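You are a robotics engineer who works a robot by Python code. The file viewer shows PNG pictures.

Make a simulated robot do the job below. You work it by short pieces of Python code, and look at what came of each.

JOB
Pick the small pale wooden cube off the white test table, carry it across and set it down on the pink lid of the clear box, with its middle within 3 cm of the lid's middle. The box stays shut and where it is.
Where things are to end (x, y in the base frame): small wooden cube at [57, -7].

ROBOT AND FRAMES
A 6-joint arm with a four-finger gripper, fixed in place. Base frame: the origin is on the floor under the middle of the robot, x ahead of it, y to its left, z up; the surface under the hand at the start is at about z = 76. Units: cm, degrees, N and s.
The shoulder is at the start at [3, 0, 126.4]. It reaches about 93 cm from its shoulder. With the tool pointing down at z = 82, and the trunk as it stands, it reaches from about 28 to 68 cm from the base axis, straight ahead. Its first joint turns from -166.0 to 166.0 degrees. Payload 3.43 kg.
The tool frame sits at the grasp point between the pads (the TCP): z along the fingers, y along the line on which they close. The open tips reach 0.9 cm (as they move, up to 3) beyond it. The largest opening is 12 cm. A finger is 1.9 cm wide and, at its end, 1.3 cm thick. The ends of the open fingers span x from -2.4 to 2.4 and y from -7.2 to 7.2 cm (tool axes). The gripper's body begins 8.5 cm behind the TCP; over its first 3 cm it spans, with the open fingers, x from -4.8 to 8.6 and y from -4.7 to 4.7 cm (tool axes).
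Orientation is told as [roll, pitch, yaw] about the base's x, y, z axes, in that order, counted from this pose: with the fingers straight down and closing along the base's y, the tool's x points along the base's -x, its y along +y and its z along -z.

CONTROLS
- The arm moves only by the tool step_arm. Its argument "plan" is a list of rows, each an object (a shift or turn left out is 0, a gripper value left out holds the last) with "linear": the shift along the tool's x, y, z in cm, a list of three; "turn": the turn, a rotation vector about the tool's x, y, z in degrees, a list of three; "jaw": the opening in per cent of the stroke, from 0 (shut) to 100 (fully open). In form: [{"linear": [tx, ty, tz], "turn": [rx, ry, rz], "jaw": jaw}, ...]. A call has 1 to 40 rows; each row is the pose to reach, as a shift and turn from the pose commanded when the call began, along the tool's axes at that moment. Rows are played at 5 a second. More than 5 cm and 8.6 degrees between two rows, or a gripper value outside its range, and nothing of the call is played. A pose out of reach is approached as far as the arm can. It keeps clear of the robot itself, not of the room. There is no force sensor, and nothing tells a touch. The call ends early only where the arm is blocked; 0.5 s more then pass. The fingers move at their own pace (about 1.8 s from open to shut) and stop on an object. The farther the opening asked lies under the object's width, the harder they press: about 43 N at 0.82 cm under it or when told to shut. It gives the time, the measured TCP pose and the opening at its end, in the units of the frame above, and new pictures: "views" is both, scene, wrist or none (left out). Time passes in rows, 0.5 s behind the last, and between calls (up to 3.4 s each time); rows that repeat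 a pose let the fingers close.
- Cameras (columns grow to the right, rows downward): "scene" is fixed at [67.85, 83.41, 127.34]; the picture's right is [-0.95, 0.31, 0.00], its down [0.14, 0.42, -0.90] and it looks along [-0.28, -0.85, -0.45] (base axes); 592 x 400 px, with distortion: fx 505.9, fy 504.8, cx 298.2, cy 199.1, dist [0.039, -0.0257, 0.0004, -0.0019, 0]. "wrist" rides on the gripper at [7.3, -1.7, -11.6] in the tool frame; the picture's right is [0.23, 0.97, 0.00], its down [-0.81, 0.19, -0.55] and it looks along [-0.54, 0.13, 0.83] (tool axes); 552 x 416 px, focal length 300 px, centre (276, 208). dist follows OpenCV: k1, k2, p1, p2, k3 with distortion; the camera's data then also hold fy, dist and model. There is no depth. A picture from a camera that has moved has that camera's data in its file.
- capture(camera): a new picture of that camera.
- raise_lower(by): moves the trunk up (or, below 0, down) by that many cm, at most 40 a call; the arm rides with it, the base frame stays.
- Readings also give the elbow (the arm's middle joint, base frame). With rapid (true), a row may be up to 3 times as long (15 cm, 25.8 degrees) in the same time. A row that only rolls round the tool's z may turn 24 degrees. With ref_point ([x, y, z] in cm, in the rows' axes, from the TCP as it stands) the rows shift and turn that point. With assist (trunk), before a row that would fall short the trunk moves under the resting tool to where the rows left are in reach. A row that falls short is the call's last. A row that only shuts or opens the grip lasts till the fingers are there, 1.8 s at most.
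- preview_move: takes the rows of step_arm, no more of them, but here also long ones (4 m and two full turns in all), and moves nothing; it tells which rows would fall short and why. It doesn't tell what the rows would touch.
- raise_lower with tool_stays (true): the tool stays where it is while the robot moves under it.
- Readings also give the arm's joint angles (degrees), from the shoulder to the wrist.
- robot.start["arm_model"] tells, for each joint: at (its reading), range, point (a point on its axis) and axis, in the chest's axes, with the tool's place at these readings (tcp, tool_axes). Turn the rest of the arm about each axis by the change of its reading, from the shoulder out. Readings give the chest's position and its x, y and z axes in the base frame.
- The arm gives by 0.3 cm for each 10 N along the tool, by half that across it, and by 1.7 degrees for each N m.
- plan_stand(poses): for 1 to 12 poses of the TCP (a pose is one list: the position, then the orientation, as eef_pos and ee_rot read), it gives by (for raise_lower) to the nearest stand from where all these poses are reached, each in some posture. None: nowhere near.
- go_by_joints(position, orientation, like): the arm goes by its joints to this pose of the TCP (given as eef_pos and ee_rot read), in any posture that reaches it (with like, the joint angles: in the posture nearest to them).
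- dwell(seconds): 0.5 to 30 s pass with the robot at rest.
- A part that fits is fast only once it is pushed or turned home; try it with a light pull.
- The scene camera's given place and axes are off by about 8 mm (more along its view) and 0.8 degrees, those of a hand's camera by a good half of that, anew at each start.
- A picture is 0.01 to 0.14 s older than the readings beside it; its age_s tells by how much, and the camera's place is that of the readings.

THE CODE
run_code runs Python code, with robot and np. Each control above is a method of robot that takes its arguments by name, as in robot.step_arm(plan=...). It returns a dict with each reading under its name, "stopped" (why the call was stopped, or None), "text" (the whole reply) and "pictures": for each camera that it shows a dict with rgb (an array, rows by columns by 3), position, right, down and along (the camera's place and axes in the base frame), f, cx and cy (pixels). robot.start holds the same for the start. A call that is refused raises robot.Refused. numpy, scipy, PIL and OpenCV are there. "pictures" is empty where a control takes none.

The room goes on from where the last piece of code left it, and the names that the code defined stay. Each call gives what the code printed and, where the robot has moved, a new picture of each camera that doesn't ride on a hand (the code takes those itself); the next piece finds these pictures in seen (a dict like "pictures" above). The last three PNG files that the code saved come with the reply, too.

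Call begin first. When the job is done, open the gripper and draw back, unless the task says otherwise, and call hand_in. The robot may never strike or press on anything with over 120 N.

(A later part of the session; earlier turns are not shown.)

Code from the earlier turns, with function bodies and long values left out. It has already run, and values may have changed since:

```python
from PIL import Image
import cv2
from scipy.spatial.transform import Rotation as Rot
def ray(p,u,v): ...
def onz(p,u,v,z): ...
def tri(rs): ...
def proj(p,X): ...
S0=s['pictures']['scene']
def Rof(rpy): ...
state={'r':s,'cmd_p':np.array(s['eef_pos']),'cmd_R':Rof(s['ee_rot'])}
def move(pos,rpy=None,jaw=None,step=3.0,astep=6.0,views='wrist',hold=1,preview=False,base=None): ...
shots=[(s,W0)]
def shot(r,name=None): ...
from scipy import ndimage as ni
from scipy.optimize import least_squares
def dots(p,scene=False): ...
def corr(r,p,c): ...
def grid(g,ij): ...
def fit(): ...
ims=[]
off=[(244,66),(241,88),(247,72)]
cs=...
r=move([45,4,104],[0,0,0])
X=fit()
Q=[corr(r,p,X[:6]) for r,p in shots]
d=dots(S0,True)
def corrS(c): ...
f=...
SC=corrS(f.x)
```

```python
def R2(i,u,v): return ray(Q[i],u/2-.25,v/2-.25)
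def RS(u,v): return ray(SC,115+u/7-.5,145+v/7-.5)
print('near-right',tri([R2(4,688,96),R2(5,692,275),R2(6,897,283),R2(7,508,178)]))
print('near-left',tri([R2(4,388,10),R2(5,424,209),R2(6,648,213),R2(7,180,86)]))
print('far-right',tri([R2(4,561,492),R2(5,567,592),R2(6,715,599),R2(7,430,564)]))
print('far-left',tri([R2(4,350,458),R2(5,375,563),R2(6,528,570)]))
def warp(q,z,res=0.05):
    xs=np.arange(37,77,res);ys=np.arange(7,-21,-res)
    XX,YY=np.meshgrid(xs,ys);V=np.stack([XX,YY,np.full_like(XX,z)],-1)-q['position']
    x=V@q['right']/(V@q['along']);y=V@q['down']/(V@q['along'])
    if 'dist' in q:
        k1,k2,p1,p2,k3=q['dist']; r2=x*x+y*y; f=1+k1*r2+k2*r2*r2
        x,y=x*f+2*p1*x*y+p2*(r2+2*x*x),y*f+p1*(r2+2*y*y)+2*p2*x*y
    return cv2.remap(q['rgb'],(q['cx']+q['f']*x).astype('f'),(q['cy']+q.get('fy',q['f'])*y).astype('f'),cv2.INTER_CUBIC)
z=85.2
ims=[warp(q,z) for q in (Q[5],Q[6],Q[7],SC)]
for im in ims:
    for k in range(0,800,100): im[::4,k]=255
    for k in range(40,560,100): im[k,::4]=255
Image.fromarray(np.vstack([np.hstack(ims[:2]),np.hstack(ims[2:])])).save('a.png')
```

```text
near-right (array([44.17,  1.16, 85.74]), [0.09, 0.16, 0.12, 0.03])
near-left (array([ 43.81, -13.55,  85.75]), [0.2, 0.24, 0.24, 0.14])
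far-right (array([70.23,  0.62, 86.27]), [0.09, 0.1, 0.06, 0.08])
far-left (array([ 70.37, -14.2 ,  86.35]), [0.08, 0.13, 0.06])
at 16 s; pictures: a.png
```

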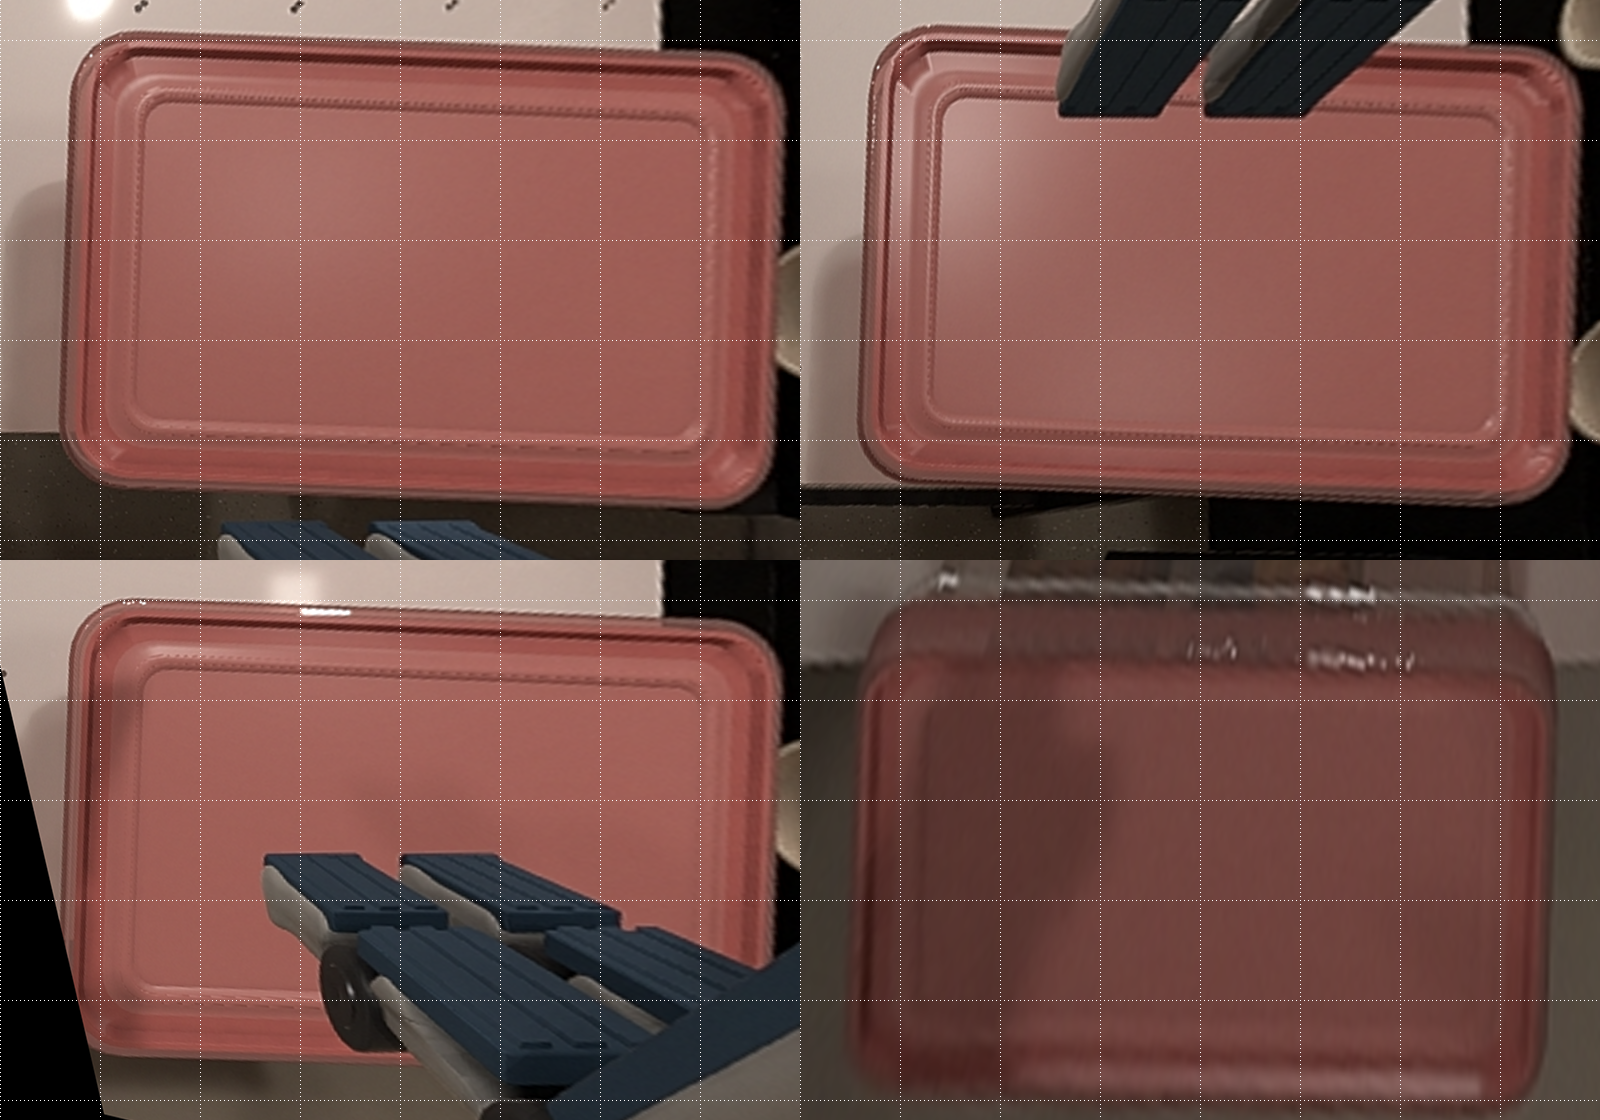

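```python
r=move([47,35.55,100],[0,0,31],views='none')
r=move([47,35.55,88],[0,0,31],views='both');shot(r)
jp={100:r}
for j in (45,21):
    r=robot.step_arm(plan=[{'jaw':j}]*3,views='both');state['r']=r;jp[j]=r;print(j,r['finger_gap'],r['eef_pos'],r['ee_rot'])
def sc(r):
    q=dict(SC);q['rgb']=r['pictures']['scene']['rgb'];return q
ims=[]
for j,r in jp.items():
    im=np.array(Image.fromarray(r['pictures']['scene']['rgb'][210:390,300:410]).resize((550,900),Image.BICUBIC))
    for dz in (0,1,2,3):
        u,v=(proj(SC,np.array(r['eef_pos'])-[0,0,dz])-[300,210]+.5)*5
        cv2.circle(im,(int(u),int(v)),2,(0,255,0),-1)
    ims.append(im)
Image.fromarray(np.hstack(ims)).save('a.png')
Image.fromarray(jp[45]['pictures']['wrist']['rgb']).resize((1104,832),Image.LANCZOS).save('b.png')
Image.fromarray(jp[21]['pictures']['wrist']['rgb']).resize((1104,832),Image.LANCZOS).save('c.png')
```

```text
pos [46.73, 35.71, 100.02] rot [0.1, 0.0, 31.0] gap 11.95 stopped None j [-39.3, 52.8, 0.0, 81.2, 0.1, 46.0, 8.2]
pos [47.06, 35.48, 88.14] rot [0.2, 0.0, 31.0] gap 11.95 stopped None j [-38.8, 67.2, 0.0, 75.8, 0.1, 37.0, 7.7]
45 5.4 [47.07, 35.48, 88.12] [0.2, 0.0, 31.0]
21 2.5 [47.07, 35.49, 88.12] [0.2, 0.0, 31.0]
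at 24 s; pictures: scene, a.png, b.png, c.png
```

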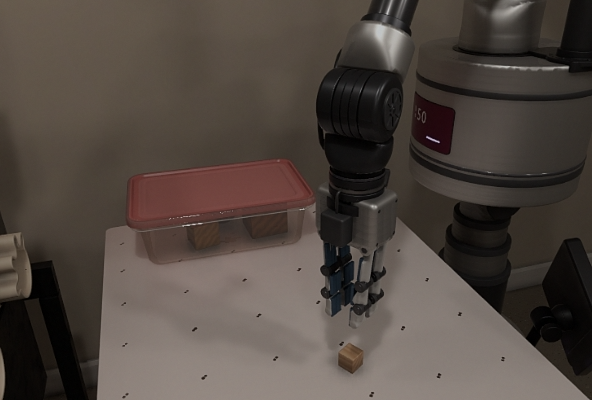

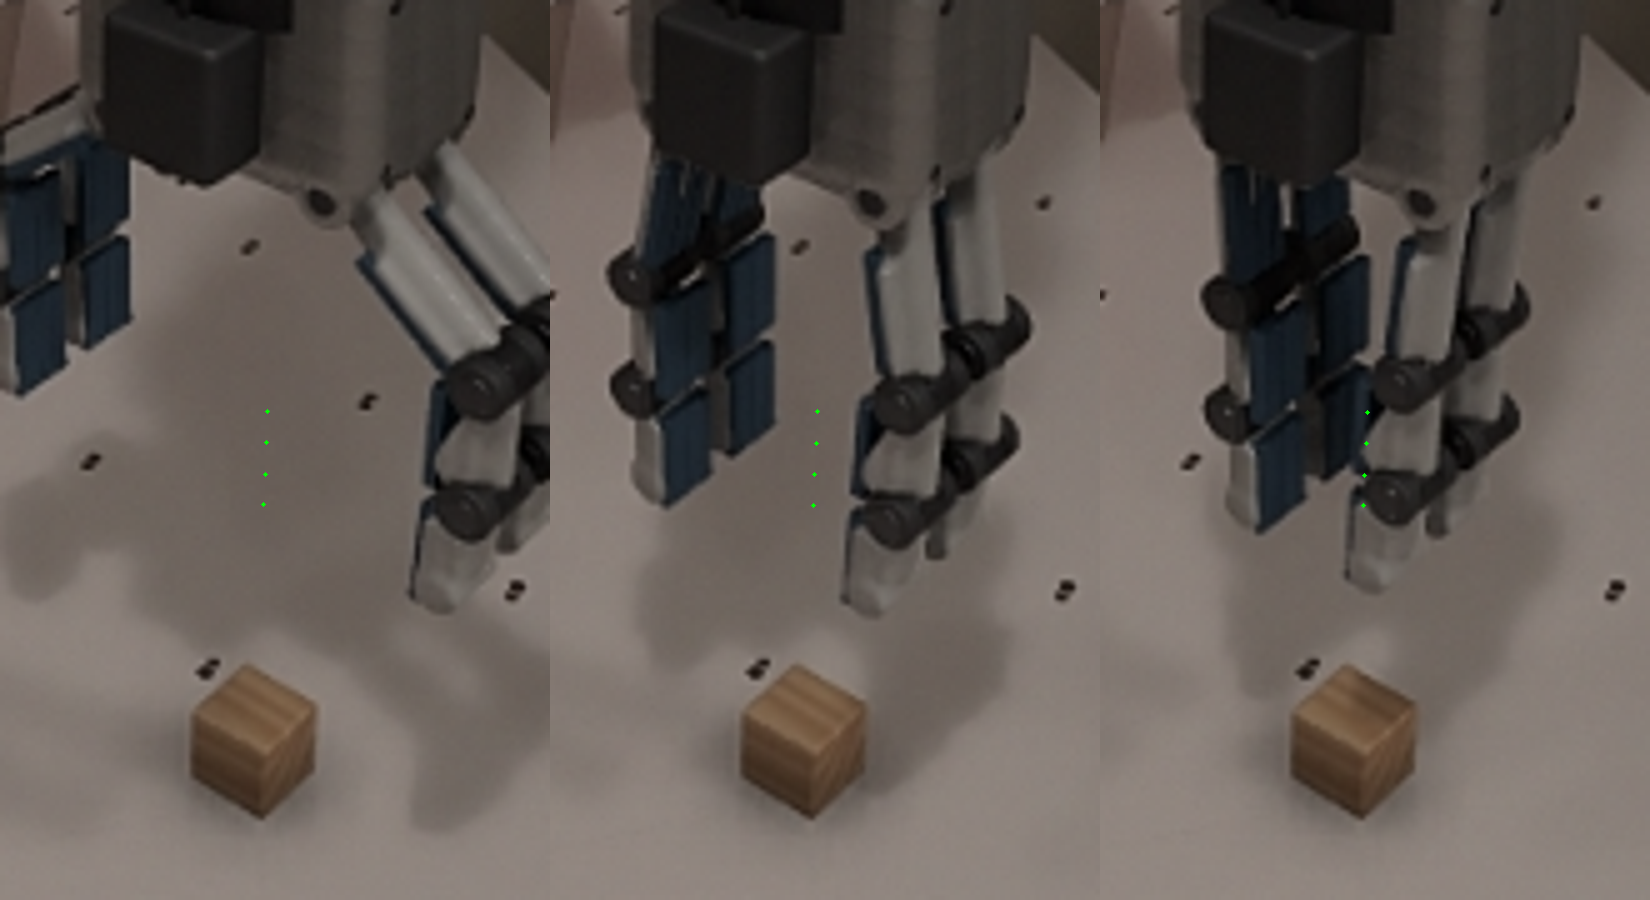

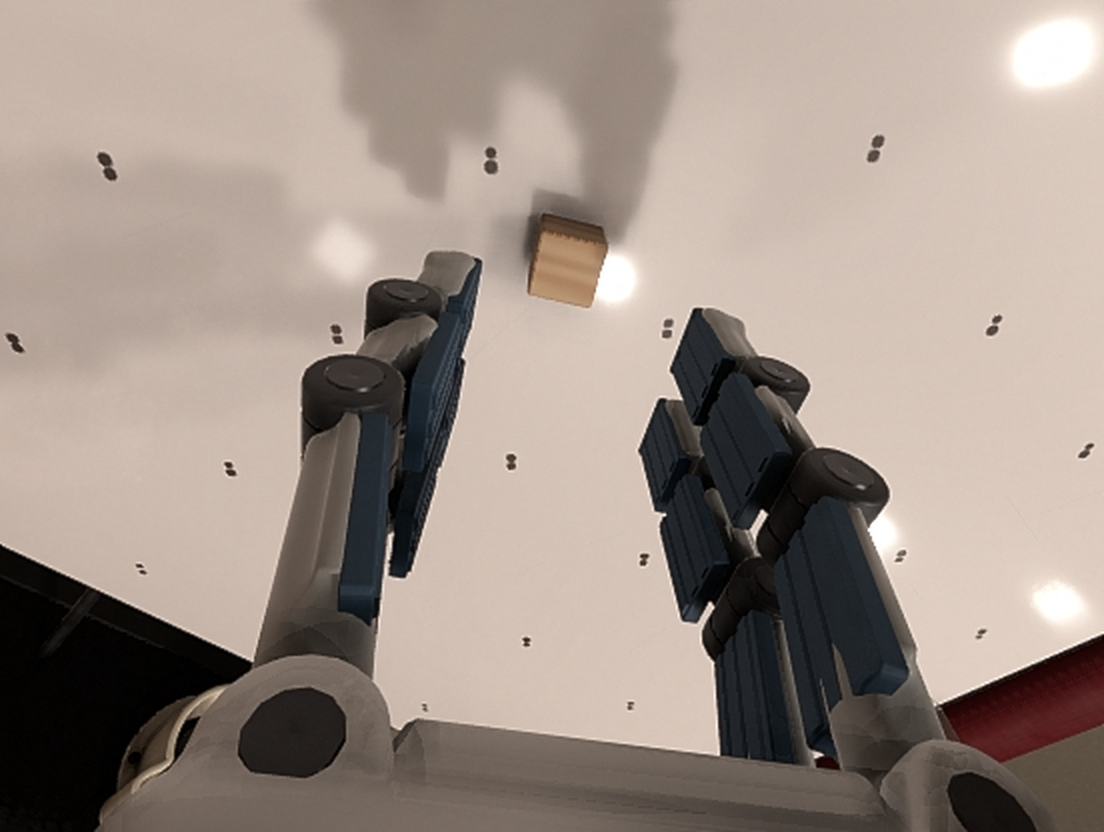

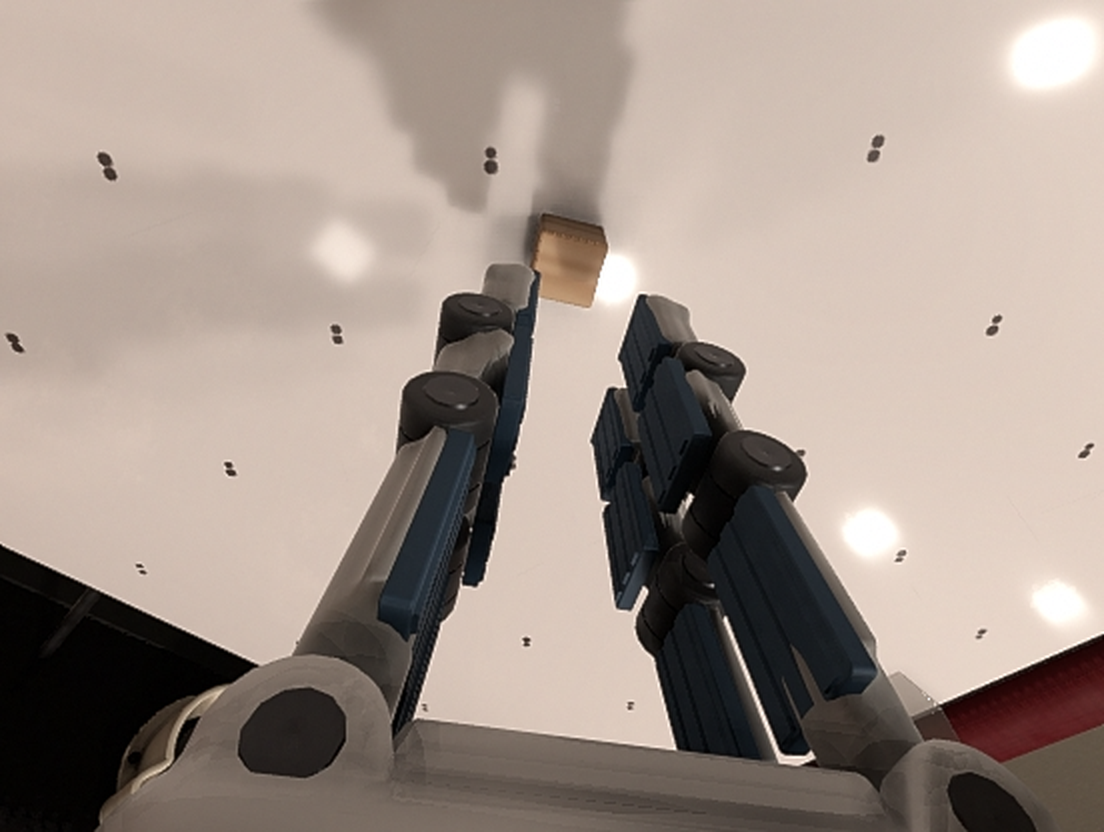

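```python
def tool(r,P): return Rof(r['ee_rot']).T@(np.array(P)-r['eef_pos'])
def ontool_y(r,o,d,y):
    ot=tool(r,o);dt=Rof(r['ee_rot']).T@d; return ot+dt*(y-ot[1])/dt[1]
for j,pts,x0 in((45,[(667,507,-1),(730,458,-1),(774,422,-1),(843,600,1)],550),(21,[(1261,533,-1),(1324,482,-1),(1345,577,1)],1100)):
    r=jp[j]
    for u,v,sg in pts: print(j,'scene',ontool_y(r,*ray(SC,300+(u-x0)/5-.5,210+v/5-.5),sg*r['finger_gap']/2))
for j,pts in((45,[(696,308),(670,368),(660,399),(639,449)]),(21,[(640,295),(618,355),(609,388),(591,440)])):
    r=jp[j];q=corr(r,r['pictures']['wrist'],X[:6])
    for u,v in pts: print(j,'wrist',ontool_y(r,*ray(q,u/2-.25,v/2-.25),r['finger_gap']/2))
r=jp[45];q=corr(r,r['pictures']['wrist'],X[:6])
P=np.array([onz(q,u/2-.25,v/2-.25,78.3) for u,v in[(539,231),(608,246),(593,308),(528,294)]]);e=np.roll(P,-1,0)-P
print(P.mean(0),np.linalg.norm(e,axis=1),np.degrees(np.arctan2(e[:,1],e[:,0]))%90, tool(r,P.mean(0)))
r=robot.step_arm(plan=[{'jaw':45}]*2);state['r']=r
r=move([46.97,35.55,82.5],[0,0,31],step=1.5,views='both',base='cmd')
def look(r,box=(300,270,410,390),k=8):
    Image.fromarray(r['pictures']['scene']['rgb'][box[1]:box[3],box[0]:box[2]]).resize(((box[2]-box[0])*k,(box[3]-box[1])*k),Image.BICUBIC).save('a.png')
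    Image.fromarray(r['pictures']['wrist']['rgb']).resize((1104,832),Image.LANCZOS).save('b.png')
look(r)
```

```text
45 scene [-2.74 -2.7   2.76]
45 scene [-0.06 -2.7   2.76]
45 scene [ 1.9 -2.7  2.7]
45 scene [-2.51  2.7   2.98]
21 scene [-2.76 -1.25  2.82]
21 scene [-0.06 -1.25  2.82]
21 scene [-2.54  1.25  3.03]
45 wrist [2.21 2.7  2.36]
45 wrist [0.38 2.7  2.56]
45 wrist [-0.52  2.7   2.4 ]
45 wrist [-2.34  2.7   2.53]
21 wrist [2.21 1.25 2.39]
21 wrist [0.41 1.25 2.61]
21 wrist [-0.5   1.25  2.41]
21 wrist [-2.33  1.25  2.5 ]
[47.08 35.71 78.3 ] [2.52 2.41 2.52 2.39] [31.89 33.44 31.24 33.52] [-0.13  0.16  9.82]
pos [47.32, 35.63, 82.49] rot [0.2, 0.0, 31.0] gap 5.39 stopped None j [-38.8, 74.9, 0.0, 70.3, 0.1, 34.8, 7.7]
at 26 s; pictures: scene, a.png, b.png
```

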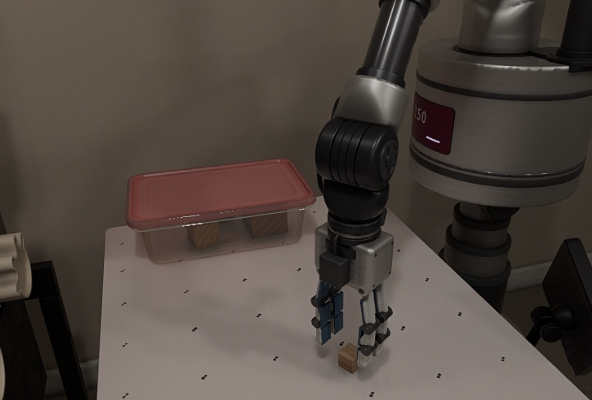

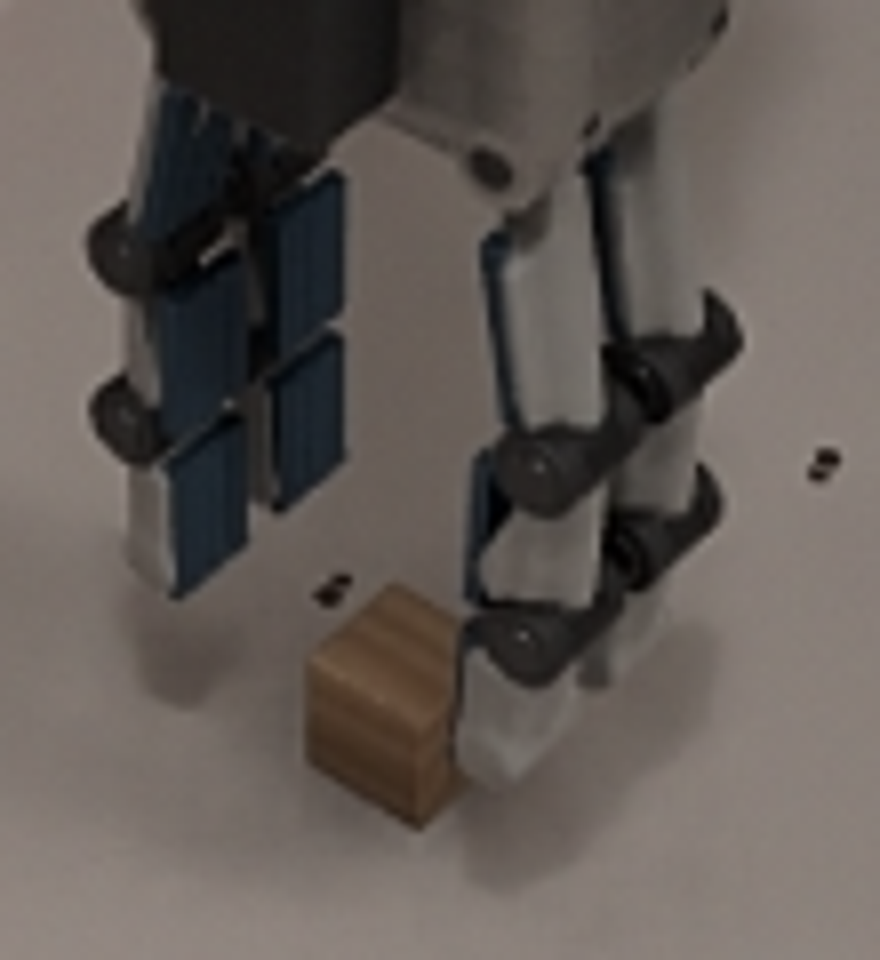

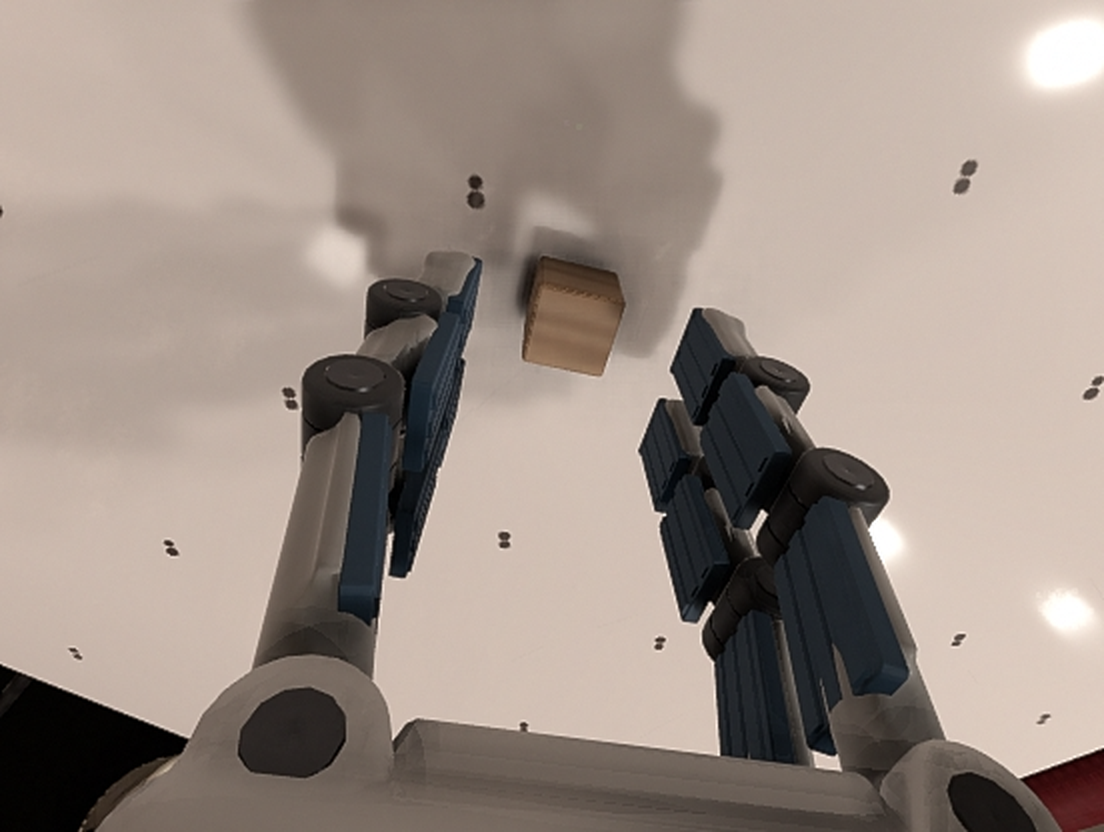

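```python
q=corr(r,r['pictures']['wrist'],X[:6])
P=np.array([onz(q,u/2-.25,v/2-.25,78.3) for u,v in[(535,284),(626,302),(603,377),(523,360)]]);e=np.roll(P,-1,0)-P
print(P.mean(0),np.linalg.norm(e,axis=1),np.degrees(np.arctan2(e[:,1],e[:,0]))%90, tool(r,P.mean(0)))
P=np.array([onz(SC,325+u/16-.5,330+v/16-.5,78.3) for u,v in[(390,198),(620,335),(450,495),(212,362)]]);e=np.roll(P,-1,0)-P
print(P.mean(0),np.linalg.norm(e,axis=1),np.degrees(np.arctan2(e[:,1],e[:,0]))%90, tool(r,P.mean(0)))
for u,v in[(178,602),(247,546),(278,514),(345,462)]: print(ontool_y(r,*ray(SC,300+u/8-.5,270+v/8-.5),-2.7))
```

```text
[47.11 35.65 78.3 ] [2.6  2.47 2.47 2.39] [32.43 31.68 30.59 34.7 ] [0.17 0.11 4.19]
[47.07 35.55 78.3 ] [2.47 2.46 2.43 2.6 ] [29.13 30.88 32.34 31.71] [0.26 0.05 4.19]
[-2.6  -2.7   2.71]
[-0.72 -2.7   2.78]
[ 0.14 -2.7   2.65]
[ 2.07 -2.7   2.76]
at 26 s; pictures: none, as the robot has not moved
```

```python
r=move([47.05,35.6,79.25],[0,0,31.3],step=0.8,views='both')
look(r)
```

```text
pos [47.02, 35.55, 79.18] rot [-0.2, -0.3, 31.5] gap 5.39 stopped None j [-39.1, 79.3, 0.0, 67.5, -0.7, 33.0, 8.2]
at 28 s; pictures: scene, a.png, b.png
```

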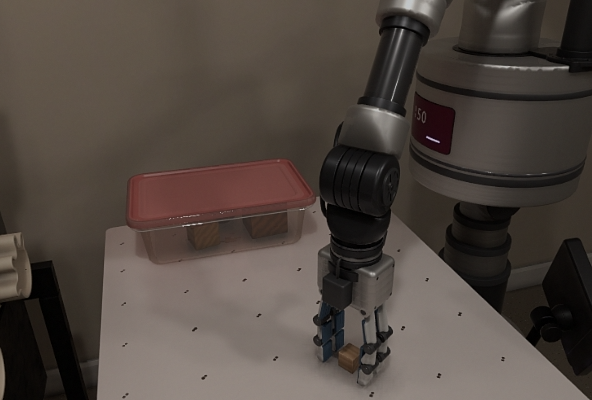

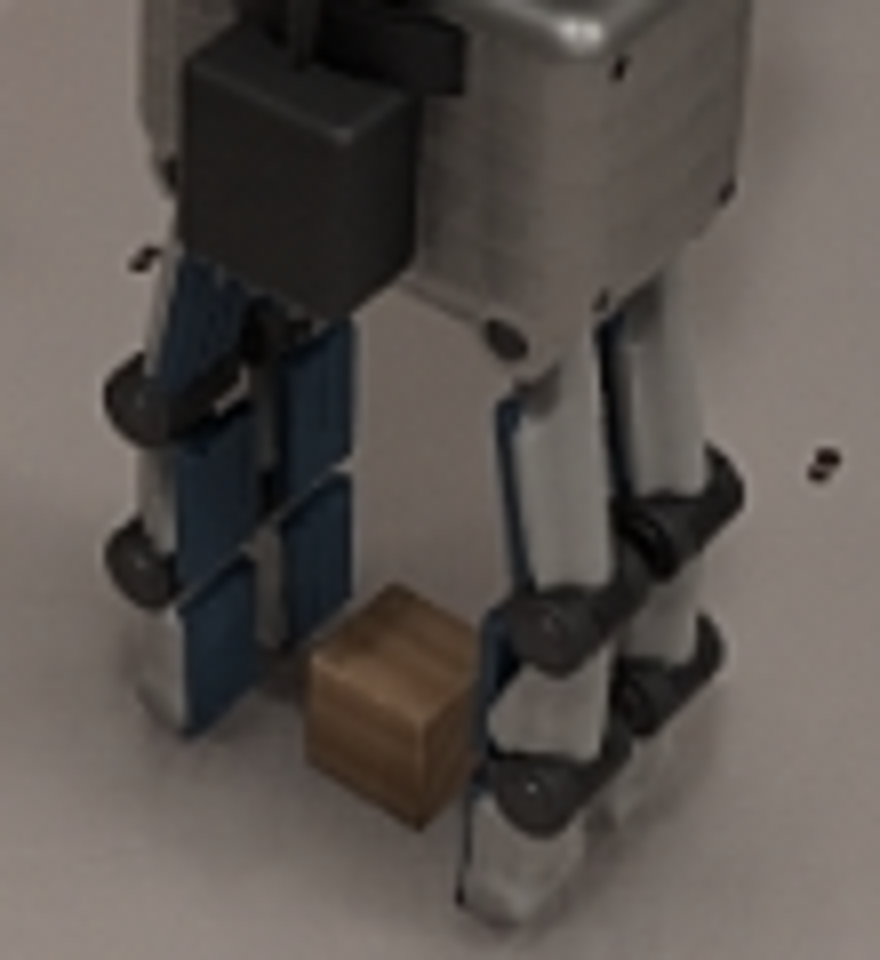

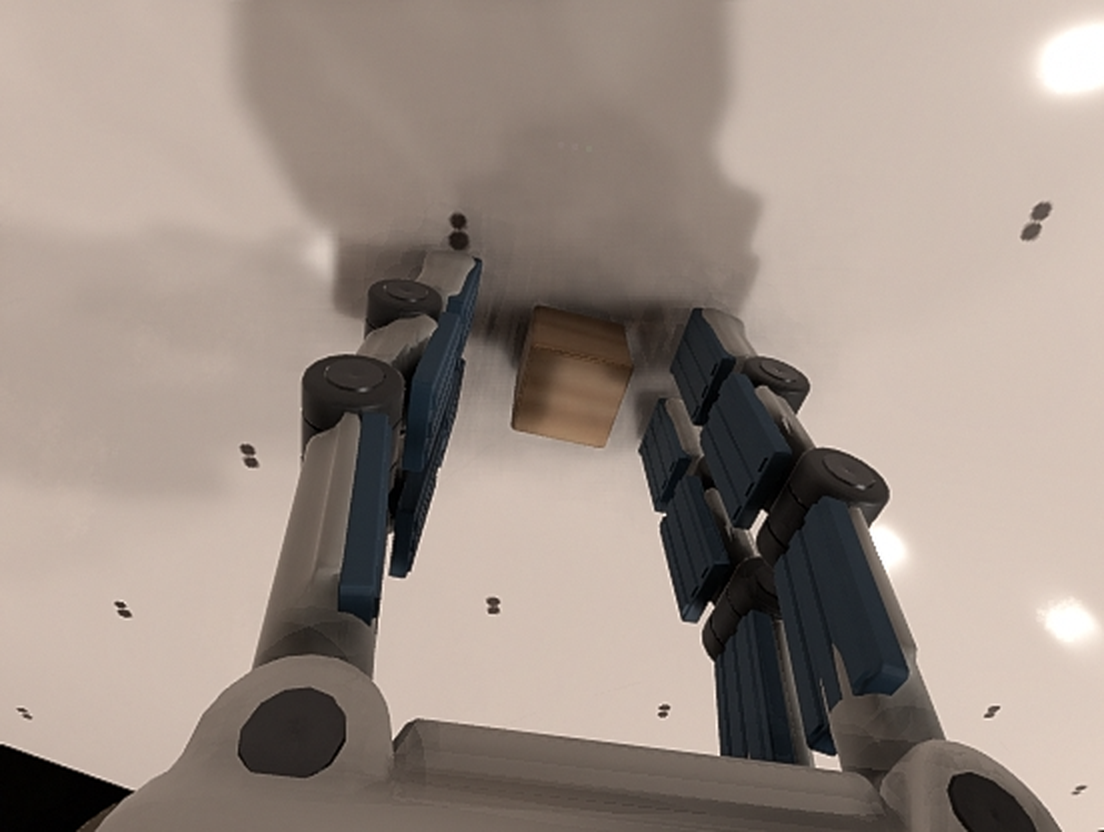

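```python
r=robot.step_arm(plan=[{'jaw':j} for j in (36,28,22,16,16,16)],views='both');state['r']=r;G=r
print(r['finger_gap'],r['eef_pos'],r['ee_rot'],r['stopped'])
Image.fromarray(r['pictures']['wrist']['rgb']).resize((1104,832),Image.LANCZOS).save('c.png')
r=move(np.array(r['eef_pos'])+[0,0,4],None,step=1,views='both')
look(r)
```

```text
2.51 [47.03, 35.55, 79.14] [-0.2, -0.3, 31.5] None
pos [46.96, 35.43, 83.29] rot [-0.2, -0.3, 31.5] gap 2.51 stopped None j [-39.1, 73.3, 0.0, 72.4, -0.7, 34.0, 8.1]
at 31 s; pictures: scene, c.png, a.png, b.png
```

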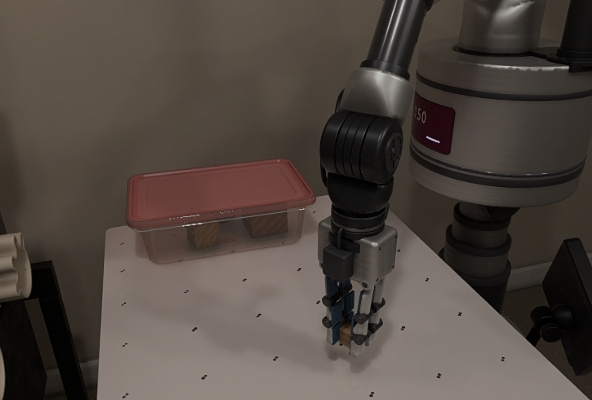

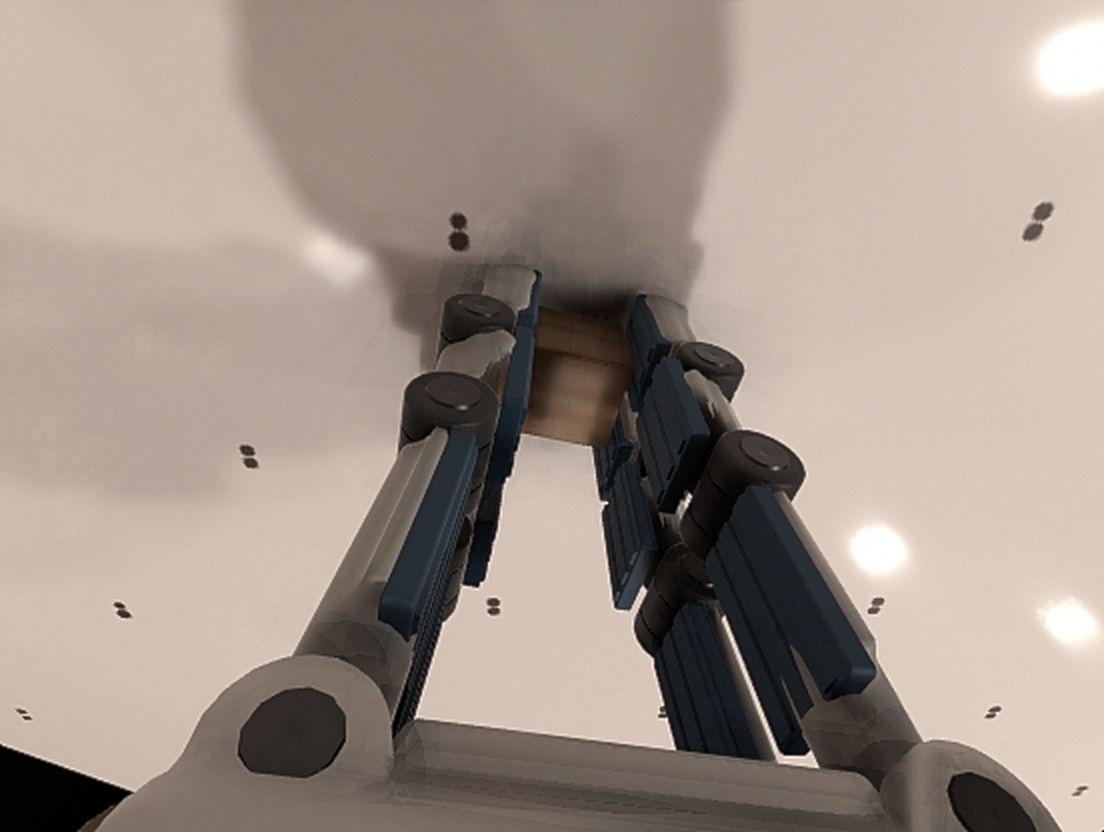

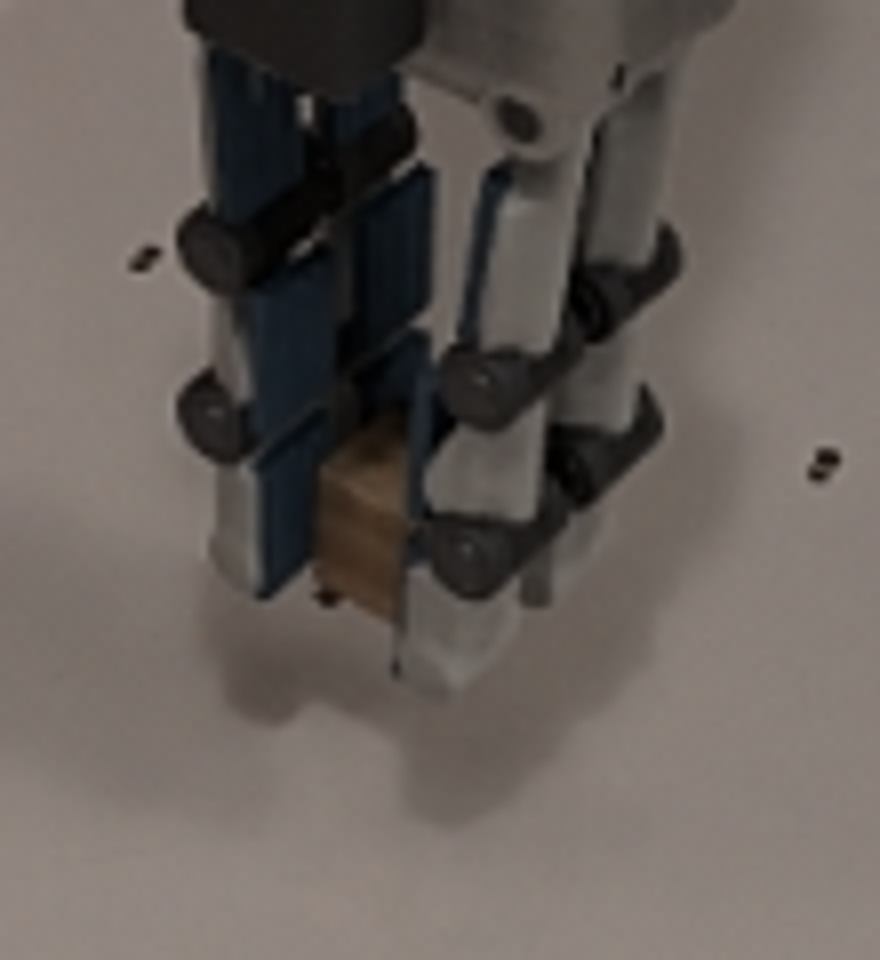

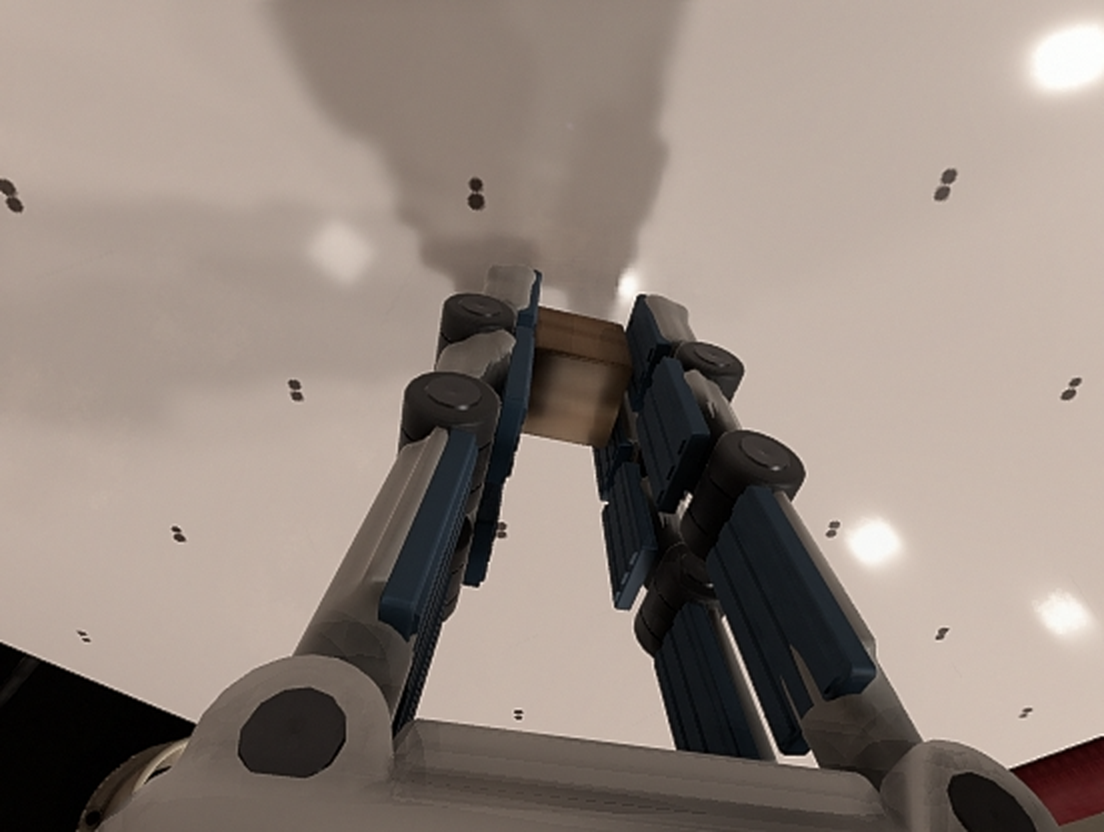

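```python
r=move([47,35.5,98],[0,0,31.3],step=2,views='none')
r=move([57.1,-6.7,98],[0,0,84],step=2,astep=4,views='none')
r=move([57.1,-6.7,91.5],[0,0,84],step=1,views='both')
look(r,(170,120,280,230))
```

```text
pos [47.01, 35.64, 97.89] rot [0.1, 0.0, 30.9] gap 2.51 stopped None j [-39.0, 55.1, 0.0, 80.7, 0.1, 44.2, 7.9]
pos [57.39, -6.65, 98.19] rot [0.2, 0.1, 84.2] gap 2.51 stopped None j [7.0, 52.7, 0.0, 85.6, -0.2, 41.8, -91.1]
pos [57.0, -6.88, 91.55] rot [0.1, 0.3, 84.1] gap 2.51 stopped None j [7.0, 60.1, 0.0, 84.3, -0.4, 35.6, -90.8]
at 40 s; pictures: scene, a.png, b.png
```

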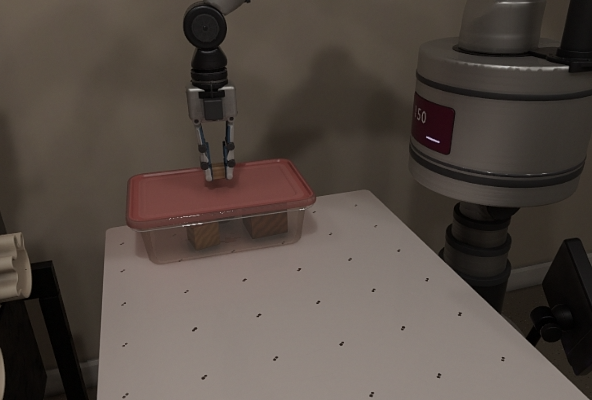

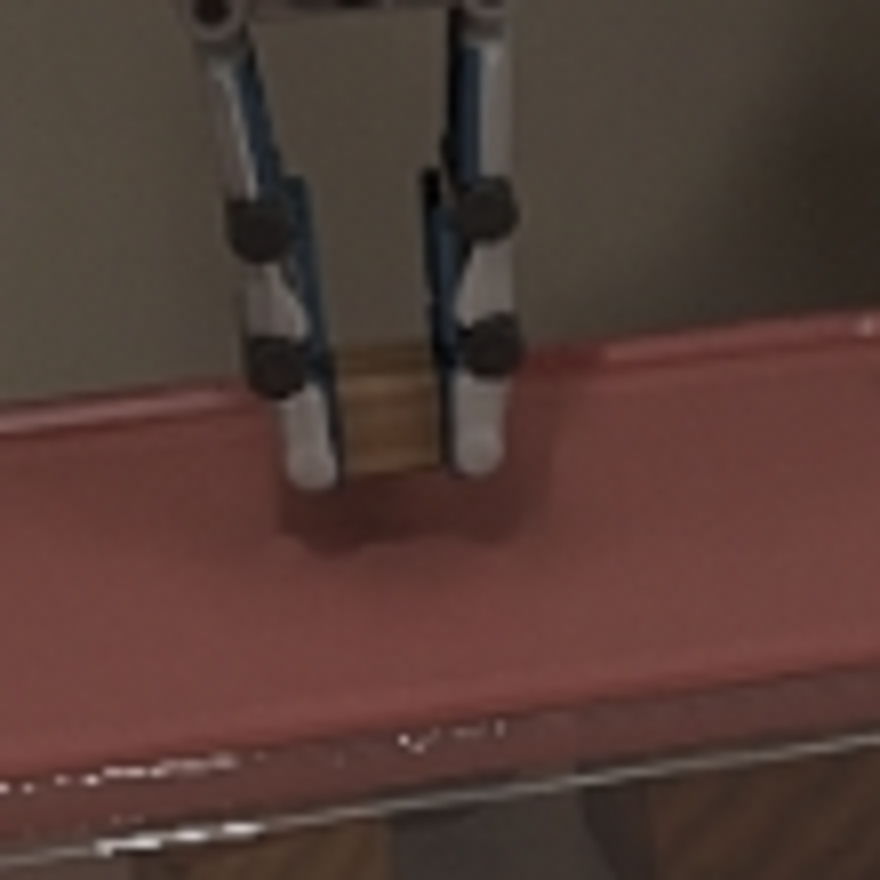

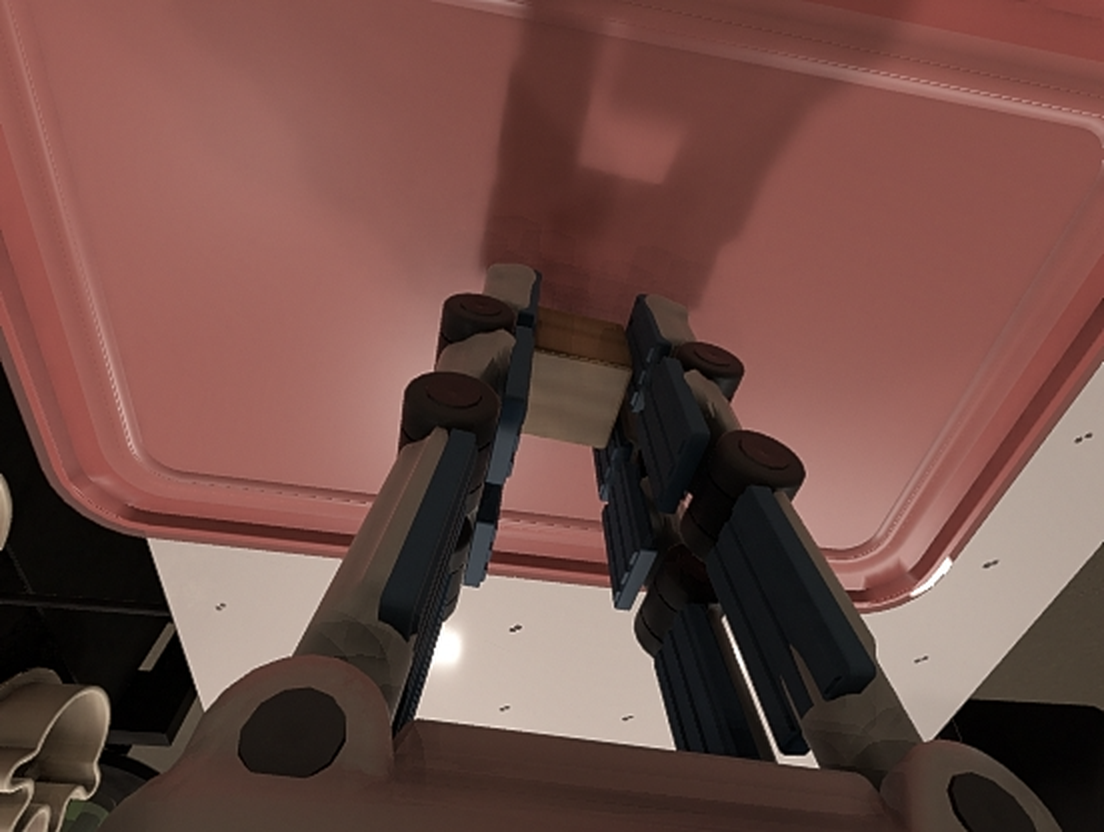

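```python
shots.append((r,r['pictures']['wrist']));Q.append(corr(r,r['pictures']['wrist'],X[:6]));k=len(Q)-1
print('near-right',tri([R2(4,688,96),R2(5,692,275),R2(6,897,283),R2(7,508,178),R2(k,866,542)]))
print('near-left',tri([R2(4,388,10),R2(5,424,209),R2(6,648,213),R2(7,180,86),R2(k,1094,135)]))
print('far-right',tri([R2(4,561,492),R2(5,567,592),R2(6,715,599),R2(7,430,564),R2(k,157,461)]))
for z in (85.6,86.0):
    ims=[warp(q,z) for q in (Q[5],Q[6],Q[7],Q[k])]
    for im in ims:
        for kk in range(0,800,100): im[::4,kk]=255
        for kk in range(40,560,100): im[kk,::4]=255
    if z==86.0: Image.fromarray(np.vstack([np.hstack(ims[:2]),np.hstack(ims[2:])])).save('c.png')
r=move([57.05,-6.8,89.9],None,step=0.4,views='both')
look(r,(170,120,280,230))
```

```text
near-right (array([44.1 ,  1.09, 86.12]), [0.13, 0.11, 0.23, 0.06, 0.14])
near-left (array([ 43.79, -13.53,  85.8 ]), [0.21, 0.23, 0.24, 0.15, 0.06])
far-right (array([70.55,  0.69, 86.02]), [0.17, 0.07, 0.06, 0.14, 0.2])
pos [57.14, -6.55, 89.91] rot [0.1, 0.3, 84.1] gap 2.51 stopped None j [6.7, 62.3, 0.0, 83.3, -0.4, 34.5, -90.5]
at 42 s; pictures: scene, c.png, a.png, b.png
```

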